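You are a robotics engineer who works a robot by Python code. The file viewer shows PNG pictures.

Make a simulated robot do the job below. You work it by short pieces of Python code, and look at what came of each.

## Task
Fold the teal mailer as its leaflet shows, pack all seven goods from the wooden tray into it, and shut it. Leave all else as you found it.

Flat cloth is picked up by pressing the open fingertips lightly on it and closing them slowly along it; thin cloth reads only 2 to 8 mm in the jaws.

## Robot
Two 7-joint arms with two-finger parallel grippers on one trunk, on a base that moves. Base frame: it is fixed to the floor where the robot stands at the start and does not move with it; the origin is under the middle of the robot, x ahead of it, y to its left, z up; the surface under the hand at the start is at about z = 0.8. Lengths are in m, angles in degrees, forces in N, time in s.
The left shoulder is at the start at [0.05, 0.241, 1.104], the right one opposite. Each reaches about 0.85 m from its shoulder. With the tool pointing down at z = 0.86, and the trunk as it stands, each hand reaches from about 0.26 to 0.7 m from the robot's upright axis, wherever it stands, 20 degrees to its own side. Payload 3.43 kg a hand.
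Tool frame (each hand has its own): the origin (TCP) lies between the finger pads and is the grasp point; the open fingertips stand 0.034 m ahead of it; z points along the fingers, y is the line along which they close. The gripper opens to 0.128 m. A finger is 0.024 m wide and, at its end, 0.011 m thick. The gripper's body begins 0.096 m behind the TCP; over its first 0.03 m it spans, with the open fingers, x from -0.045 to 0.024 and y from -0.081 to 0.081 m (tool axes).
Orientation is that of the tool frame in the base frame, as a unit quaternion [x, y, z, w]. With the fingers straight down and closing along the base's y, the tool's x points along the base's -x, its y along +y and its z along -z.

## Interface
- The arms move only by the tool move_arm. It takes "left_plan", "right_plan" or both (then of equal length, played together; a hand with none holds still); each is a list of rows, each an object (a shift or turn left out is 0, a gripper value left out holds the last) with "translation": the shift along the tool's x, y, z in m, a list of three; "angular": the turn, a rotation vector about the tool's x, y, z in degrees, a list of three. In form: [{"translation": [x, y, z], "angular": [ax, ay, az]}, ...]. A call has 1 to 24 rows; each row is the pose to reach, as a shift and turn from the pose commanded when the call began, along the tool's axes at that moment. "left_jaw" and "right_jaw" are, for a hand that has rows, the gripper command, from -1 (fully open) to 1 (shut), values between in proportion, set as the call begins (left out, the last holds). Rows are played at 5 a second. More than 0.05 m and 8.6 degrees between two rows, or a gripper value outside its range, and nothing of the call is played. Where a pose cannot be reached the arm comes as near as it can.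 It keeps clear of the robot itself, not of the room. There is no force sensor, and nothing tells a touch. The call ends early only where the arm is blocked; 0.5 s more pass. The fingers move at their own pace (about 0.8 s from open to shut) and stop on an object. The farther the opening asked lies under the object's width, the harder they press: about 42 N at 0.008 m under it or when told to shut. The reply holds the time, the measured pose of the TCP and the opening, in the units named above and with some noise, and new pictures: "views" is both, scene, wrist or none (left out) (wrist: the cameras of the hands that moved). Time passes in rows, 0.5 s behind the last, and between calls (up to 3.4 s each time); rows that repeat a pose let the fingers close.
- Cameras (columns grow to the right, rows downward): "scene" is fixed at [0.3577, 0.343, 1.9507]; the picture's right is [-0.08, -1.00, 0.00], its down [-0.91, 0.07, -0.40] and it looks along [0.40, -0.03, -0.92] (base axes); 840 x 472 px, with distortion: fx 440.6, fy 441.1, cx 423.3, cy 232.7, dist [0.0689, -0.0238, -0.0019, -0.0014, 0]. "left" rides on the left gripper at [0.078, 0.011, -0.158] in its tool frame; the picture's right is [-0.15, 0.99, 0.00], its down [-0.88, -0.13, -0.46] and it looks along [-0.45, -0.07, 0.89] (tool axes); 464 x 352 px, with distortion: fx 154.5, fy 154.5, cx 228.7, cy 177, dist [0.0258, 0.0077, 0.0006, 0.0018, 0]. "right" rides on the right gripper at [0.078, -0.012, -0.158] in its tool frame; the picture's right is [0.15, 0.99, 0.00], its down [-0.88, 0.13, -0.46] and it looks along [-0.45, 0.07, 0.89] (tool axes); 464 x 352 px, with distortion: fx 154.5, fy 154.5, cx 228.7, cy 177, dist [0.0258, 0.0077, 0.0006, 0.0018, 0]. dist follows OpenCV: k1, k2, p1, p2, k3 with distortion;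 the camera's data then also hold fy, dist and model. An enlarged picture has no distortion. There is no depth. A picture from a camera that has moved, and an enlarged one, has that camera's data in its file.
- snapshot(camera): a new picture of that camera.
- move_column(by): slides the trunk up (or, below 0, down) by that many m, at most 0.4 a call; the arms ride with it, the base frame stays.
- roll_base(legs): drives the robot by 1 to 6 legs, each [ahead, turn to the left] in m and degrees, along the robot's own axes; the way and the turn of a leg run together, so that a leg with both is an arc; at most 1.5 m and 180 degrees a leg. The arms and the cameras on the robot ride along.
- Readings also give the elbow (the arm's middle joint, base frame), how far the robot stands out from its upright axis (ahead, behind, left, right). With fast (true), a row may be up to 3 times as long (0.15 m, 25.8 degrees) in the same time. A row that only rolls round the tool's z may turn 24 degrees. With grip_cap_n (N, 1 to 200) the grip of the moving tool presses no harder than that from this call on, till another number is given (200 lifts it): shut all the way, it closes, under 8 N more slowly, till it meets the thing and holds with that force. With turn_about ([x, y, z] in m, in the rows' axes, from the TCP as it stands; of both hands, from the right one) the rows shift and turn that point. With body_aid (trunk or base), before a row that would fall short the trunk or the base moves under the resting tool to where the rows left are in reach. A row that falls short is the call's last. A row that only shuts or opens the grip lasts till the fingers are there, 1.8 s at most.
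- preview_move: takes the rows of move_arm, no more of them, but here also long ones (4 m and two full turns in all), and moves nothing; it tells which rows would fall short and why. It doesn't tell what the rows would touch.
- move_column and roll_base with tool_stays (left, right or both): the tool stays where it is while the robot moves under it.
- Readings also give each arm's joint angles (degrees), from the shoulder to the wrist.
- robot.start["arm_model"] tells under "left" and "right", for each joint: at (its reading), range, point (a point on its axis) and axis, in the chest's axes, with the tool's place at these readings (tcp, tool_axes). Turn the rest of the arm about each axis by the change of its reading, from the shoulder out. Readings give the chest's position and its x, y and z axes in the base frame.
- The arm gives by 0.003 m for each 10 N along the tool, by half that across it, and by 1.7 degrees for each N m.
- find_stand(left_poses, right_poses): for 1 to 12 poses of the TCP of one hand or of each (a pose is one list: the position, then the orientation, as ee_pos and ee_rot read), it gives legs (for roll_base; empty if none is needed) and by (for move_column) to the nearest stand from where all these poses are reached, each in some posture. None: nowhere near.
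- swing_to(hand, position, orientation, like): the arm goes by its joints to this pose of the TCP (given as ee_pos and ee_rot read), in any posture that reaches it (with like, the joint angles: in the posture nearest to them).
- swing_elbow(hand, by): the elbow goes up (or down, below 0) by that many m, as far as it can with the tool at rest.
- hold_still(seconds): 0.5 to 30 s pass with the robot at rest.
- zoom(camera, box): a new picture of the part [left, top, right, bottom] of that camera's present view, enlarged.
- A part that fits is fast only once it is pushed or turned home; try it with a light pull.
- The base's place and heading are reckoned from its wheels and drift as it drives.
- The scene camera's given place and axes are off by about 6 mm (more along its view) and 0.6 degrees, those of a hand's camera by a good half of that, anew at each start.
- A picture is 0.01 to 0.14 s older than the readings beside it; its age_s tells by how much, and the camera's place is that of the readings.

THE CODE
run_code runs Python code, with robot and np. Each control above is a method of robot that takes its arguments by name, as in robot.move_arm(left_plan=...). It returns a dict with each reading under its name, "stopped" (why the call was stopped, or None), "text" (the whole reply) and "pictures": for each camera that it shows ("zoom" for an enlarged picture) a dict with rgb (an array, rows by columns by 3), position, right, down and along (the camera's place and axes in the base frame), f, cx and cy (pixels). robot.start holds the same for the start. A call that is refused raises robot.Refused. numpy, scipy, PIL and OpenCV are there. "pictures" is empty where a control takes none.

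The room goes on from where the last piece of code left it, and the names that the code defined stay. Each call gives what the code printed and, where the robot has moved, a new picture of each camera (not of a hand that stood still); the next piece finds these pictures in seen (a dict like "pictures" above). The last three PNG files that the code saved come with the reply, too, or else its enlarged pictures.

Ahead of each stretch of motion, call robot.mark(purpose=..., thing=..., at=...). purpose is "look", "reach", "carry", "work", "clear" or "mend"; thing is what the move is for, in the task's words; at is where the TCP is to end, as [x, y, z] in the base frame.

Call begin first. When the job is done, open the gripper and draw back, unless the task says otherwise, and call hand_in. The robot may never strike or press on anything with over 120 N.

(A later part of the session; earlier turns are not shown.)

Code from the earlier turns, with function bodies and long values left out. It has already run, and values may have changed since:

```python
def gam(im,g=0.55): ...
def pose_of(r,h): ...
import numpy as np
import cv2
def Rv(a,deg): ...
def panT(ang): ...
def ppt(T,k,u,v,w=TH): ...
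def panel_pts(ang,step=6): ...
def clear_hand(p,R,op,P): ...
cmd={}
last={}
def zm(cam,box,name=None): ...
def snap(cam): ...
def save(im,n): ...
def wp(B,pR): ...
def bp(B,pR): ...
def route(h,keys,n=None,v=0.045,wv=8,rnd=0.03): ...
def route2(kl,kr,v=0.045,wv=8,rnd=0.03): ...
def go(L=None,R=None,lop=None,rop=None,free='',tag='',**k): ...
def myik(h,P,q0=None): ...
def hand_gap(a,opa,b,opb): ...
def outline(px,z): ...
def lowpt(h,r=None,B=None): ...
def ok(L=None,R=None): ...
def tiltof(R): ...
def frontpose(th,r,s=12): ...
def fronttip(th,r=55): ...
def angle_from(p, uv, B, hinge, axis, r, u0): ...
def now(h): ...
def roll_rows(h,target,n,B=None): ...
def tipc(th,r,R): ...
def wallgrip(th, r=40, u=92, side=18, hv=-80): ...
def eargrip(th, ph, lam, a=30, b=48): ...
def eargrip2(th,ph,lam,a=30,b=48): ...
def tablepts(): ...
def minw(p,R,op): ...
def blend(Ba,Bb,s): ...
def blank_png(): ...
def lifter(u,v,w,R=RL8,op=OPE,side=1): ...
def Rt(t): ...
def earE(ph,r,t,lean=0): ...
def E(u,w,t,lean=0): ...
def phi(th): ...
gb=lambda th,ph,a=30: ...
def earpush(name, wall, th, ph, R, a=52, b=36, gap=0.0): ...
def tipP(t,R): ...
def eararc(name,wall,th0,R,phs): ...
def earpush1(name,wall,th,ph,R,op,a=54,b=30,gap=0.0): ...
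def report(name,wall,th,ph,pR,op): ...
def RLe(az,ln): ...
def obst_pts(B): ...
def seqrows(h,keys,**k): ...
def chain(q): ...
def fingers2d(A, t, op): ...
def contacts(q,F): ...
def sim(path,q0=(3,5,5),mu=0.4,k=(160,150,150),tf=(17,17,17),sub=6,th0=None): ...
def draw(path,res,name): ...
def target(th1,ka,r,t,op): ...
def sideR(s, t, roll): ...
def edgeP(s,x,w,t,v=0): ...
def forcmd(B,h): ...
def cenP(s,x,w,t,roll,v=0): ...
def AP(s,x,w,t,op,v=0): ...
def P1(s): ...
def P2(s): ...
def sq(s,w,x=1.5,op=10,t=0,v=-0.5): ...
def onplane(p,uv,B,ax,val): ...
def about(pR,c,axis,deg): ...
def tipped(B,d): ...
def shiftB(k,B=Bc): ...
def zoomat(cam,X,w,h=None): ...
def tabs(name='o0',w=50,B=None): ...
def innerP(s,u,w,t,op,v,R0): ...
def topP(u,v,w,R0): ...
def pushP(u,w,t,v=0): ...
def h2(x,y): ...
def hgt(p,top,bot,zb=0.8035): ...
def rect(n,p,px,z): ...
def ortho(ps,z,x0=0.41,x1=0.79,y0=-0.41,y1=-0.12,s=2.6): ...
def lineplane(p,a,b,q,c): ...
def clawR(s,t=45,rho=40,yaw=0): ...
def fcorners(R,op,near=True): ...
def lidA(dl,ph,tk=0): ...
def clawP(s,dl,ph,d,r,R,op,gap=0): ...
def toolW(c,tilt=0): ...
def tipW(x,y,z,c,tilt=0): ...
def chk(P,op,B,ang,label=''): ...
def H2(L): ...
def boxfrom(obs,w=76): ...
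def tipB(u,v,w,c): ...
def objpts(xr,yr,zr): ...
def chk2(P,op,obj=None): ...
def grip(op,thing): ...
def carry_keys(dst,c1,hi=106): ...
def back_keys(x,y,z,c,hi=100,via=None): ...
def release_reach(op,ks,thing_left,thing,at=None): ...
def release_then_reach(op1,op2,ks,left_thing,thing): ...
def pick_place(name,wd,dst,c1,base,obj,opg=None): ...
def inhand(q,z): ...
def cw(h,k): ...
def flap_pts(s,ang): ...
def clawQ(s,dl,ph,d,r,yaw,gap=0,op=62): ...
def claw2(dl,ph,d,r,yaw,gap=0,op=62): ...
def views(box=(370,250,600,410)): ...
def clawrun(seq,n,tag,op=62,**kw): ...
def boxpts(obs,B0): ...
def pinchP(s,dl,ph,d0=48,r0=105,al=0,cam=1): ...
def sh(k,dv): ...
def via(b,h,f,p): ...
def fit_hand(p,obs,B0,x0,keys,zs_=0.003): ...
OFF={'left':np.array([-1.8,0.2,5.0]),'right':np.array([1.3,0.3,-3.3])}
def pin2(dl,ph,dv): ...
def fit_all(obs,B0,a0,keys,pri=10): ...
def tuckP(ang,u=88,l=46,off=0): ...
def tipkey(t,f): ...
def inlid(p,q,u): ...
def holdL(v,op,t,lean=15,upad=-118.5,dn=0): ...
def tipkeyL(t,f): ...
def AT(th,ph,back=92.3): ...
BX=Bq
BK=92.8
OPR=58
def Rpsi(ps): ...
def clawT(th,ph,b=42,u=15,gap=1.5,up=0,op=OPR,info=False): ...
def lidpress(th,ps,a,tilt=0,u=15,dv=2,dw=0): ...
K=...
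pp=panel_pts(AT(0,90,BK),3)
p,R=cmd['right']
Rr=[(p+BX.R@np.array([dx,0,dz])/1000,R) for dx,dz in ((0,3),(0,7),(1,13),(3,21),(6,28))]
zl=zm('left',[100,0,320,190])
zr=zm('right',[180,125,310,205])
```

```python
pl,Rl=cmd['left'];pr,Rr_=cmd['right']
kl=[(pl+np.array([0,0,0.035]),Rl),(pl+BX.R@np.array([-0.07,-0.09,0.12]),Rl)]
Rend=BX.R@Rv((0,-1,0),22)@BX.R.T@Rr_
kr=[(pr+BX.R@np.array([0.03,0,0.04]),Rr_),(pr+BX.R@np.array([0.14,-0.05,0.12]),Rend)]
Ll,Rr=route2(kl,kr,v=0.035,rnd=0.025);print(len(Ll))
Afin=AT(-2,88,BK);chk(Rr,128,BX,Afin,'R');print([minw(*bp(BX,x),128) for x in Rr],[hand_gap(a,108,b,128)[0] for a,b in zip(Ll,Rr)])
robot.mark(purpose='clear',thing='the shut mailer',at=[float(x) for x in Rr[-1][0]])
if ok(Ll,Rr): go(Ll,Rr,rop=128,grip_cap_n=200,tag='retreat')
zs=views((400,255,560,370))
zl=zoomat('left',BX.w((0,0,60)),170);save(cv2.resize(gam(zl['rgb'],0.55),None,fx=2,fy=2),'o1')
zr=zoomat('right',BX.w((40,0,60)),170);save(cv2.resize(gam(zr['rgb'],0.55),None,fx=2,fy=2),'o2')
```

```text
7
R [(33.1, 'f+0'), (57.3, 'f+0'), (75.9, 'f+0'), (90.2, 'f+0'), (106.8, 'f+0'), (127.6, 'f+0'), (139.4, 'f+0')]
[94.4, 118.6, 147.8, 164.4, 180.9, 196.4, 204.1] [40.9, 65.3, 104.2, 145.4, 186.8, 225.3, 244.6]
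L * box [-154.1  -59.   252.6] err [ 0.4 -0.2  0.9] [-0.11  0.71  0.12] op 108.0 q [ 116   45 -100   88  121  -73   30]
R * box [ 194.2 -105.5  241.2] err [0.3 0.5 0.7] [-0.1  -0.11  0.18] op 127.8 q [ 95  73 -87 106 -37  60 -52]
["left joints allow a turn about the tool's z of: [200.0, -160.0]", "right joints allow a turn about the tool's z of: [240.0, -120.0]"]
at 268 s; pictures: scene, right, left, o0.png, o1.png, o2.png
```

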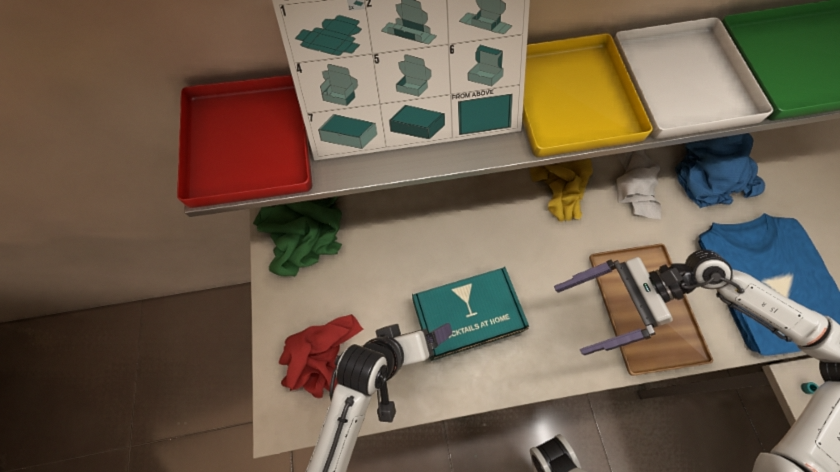

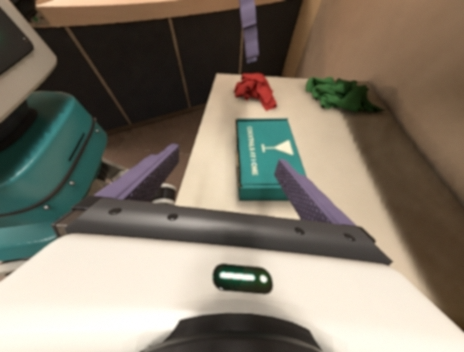

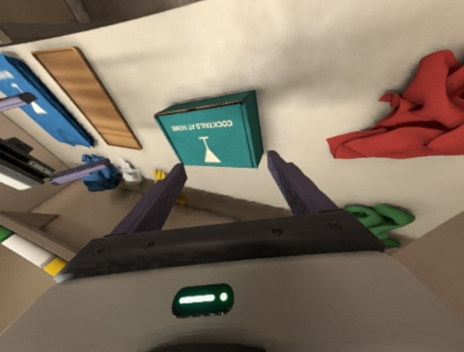

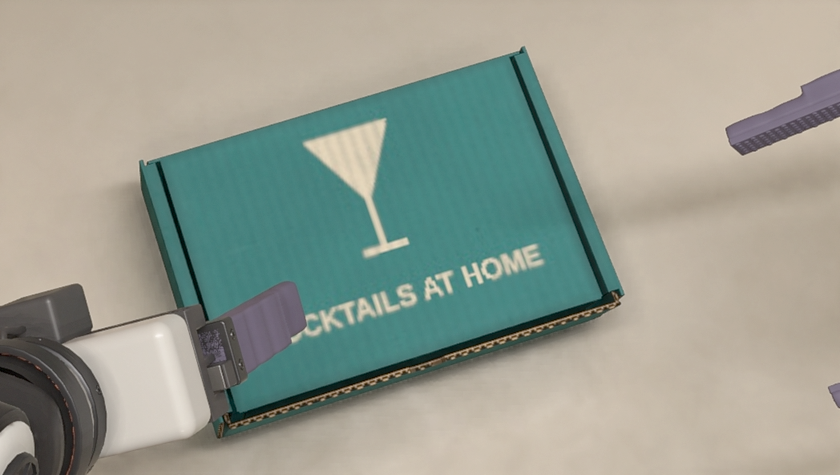

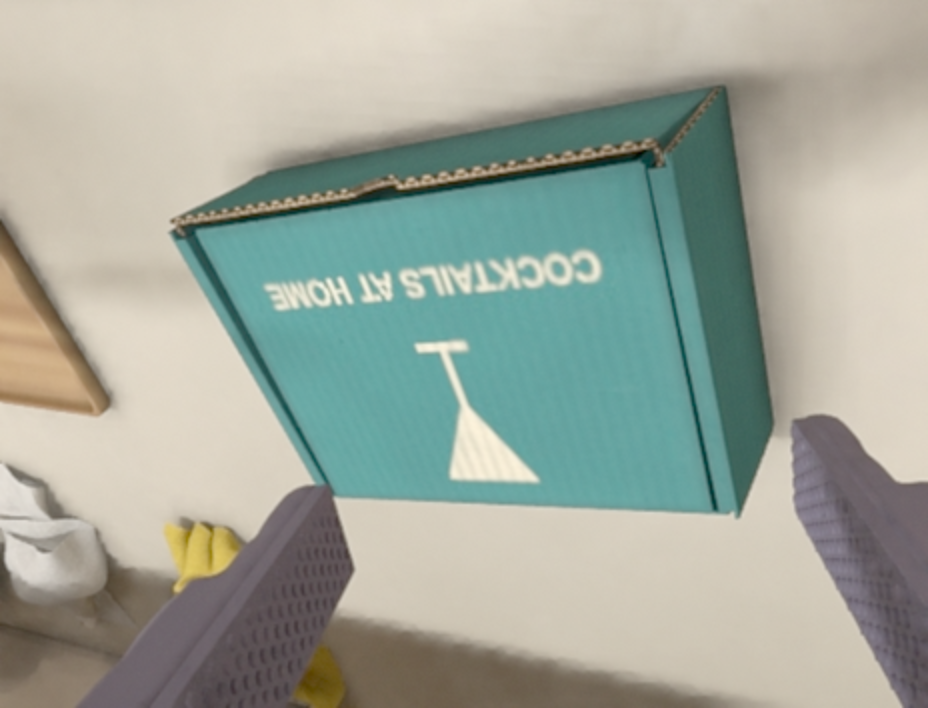

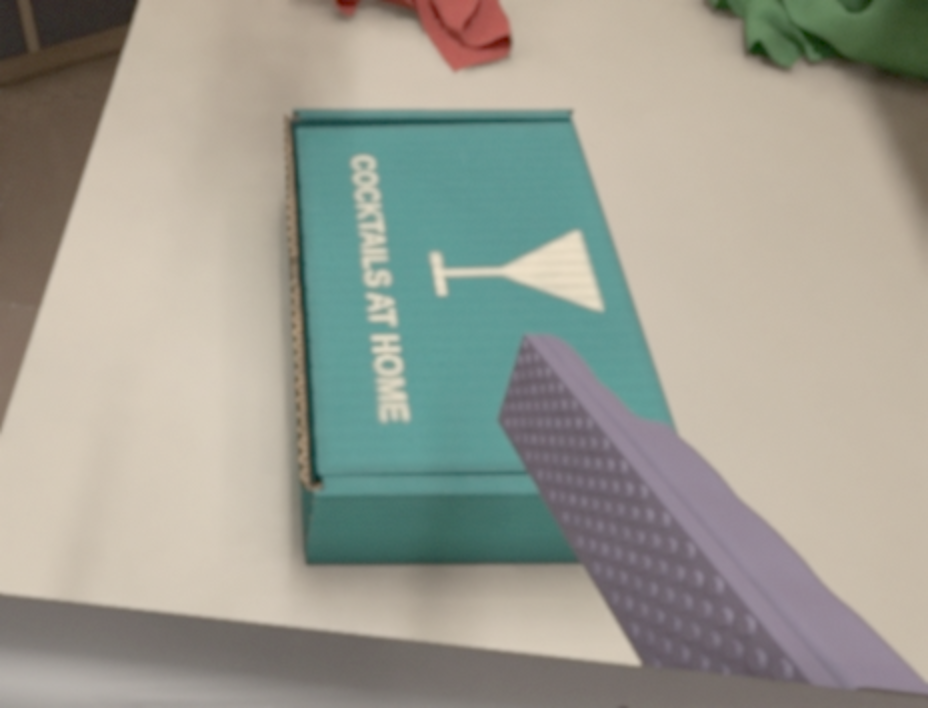

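```python
box=[150,70,280,170]
b4=zm('left',box)
robot.hold_still(seconds=5)
af=zm('left',box)
g1,g2=[cv2.GaussianBlur(cv2.cvtColor(z['rgb'],cv2.COLOR_RGB2GRAY),(0,0),1).astype(np.float32) for z in (b4,af)]
H,W=g1.shape
for n,(x0,y0,x1,y1) in {'lid text':(110,130,310,200),'front wall':(60,70,380,130)}.items():
    print(n,np.round(cv2.phaseCorrelate(g1[y0:y1,x0:x1].copy(),g2[y0:y1,x0:x1].copy())[0],2))
s0=robot.start['pictures']['scene']['rgb'];s1=snap('scene')['rgb']
save(np.vstack([gam(s0,0.7),gam(s1,0.7)]),'o0');save(np.hstack([gam(b4['rgb'],0.55),gam(af['rgb'],0.55)]),'o1')
lf=zm('scene',[280,0,540,160]);save(gam(lf['rgb'],0.8),'o2')
```

```text
lid text [0.12 0.37]
front wall [0.38 0.22]
at 273 s; pictures: scene, o0.png, o1.png, o2.png
```

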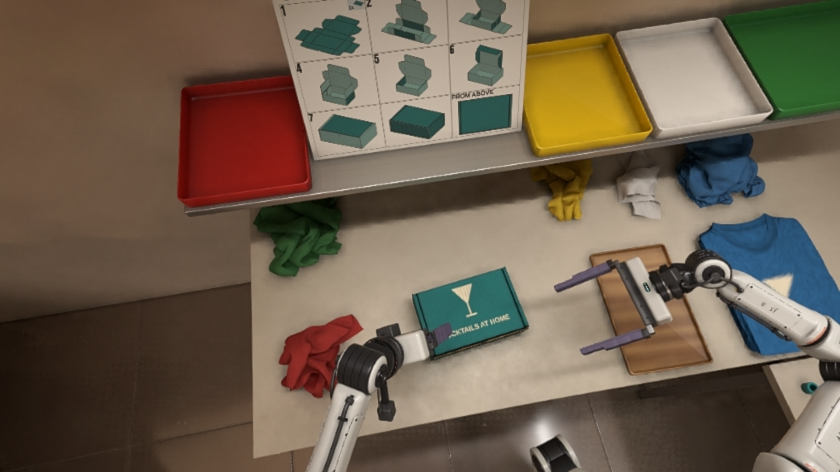

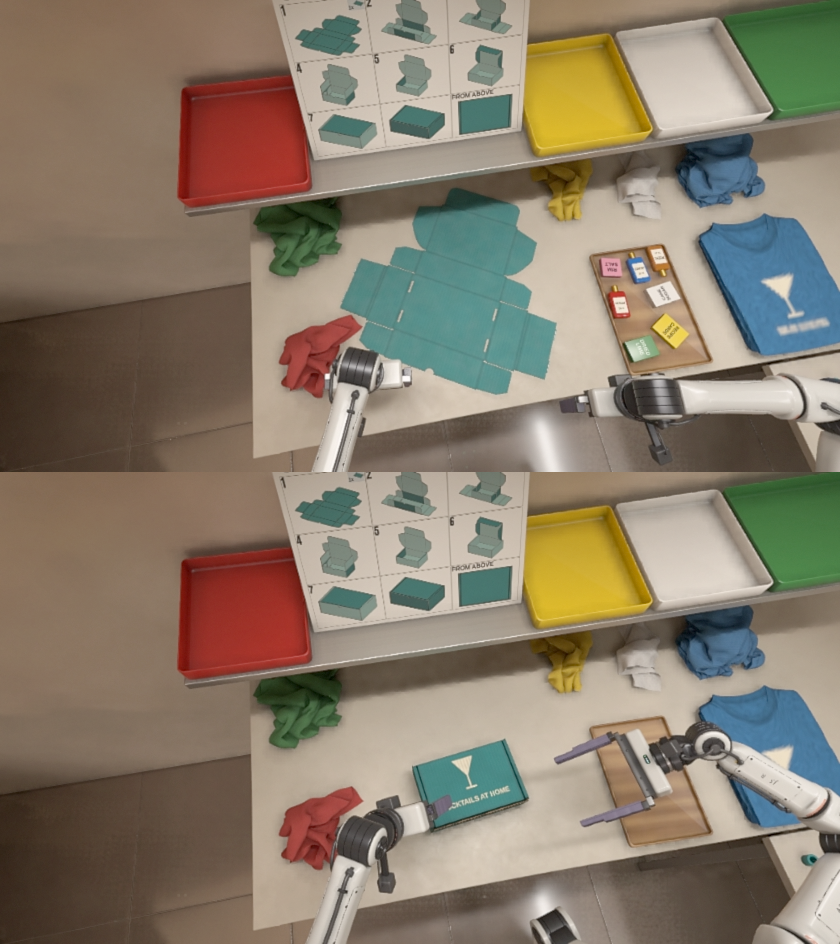

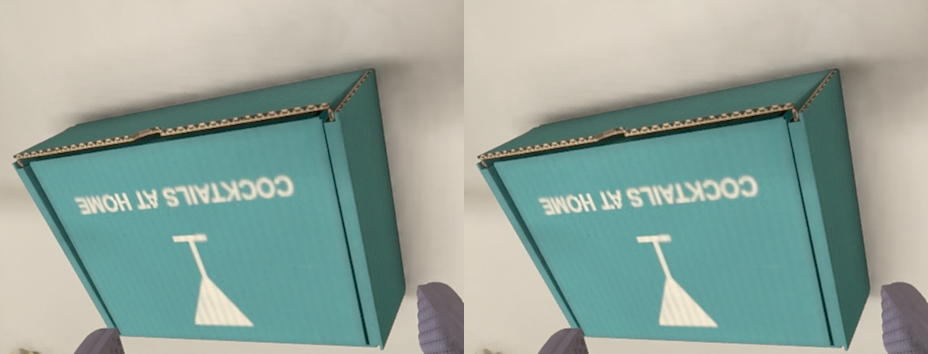

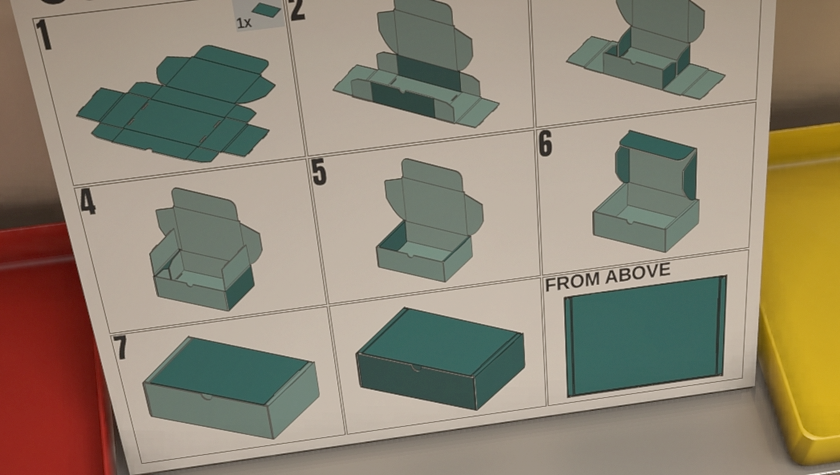

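Request:
hand_in()

```text
Handed in.
```

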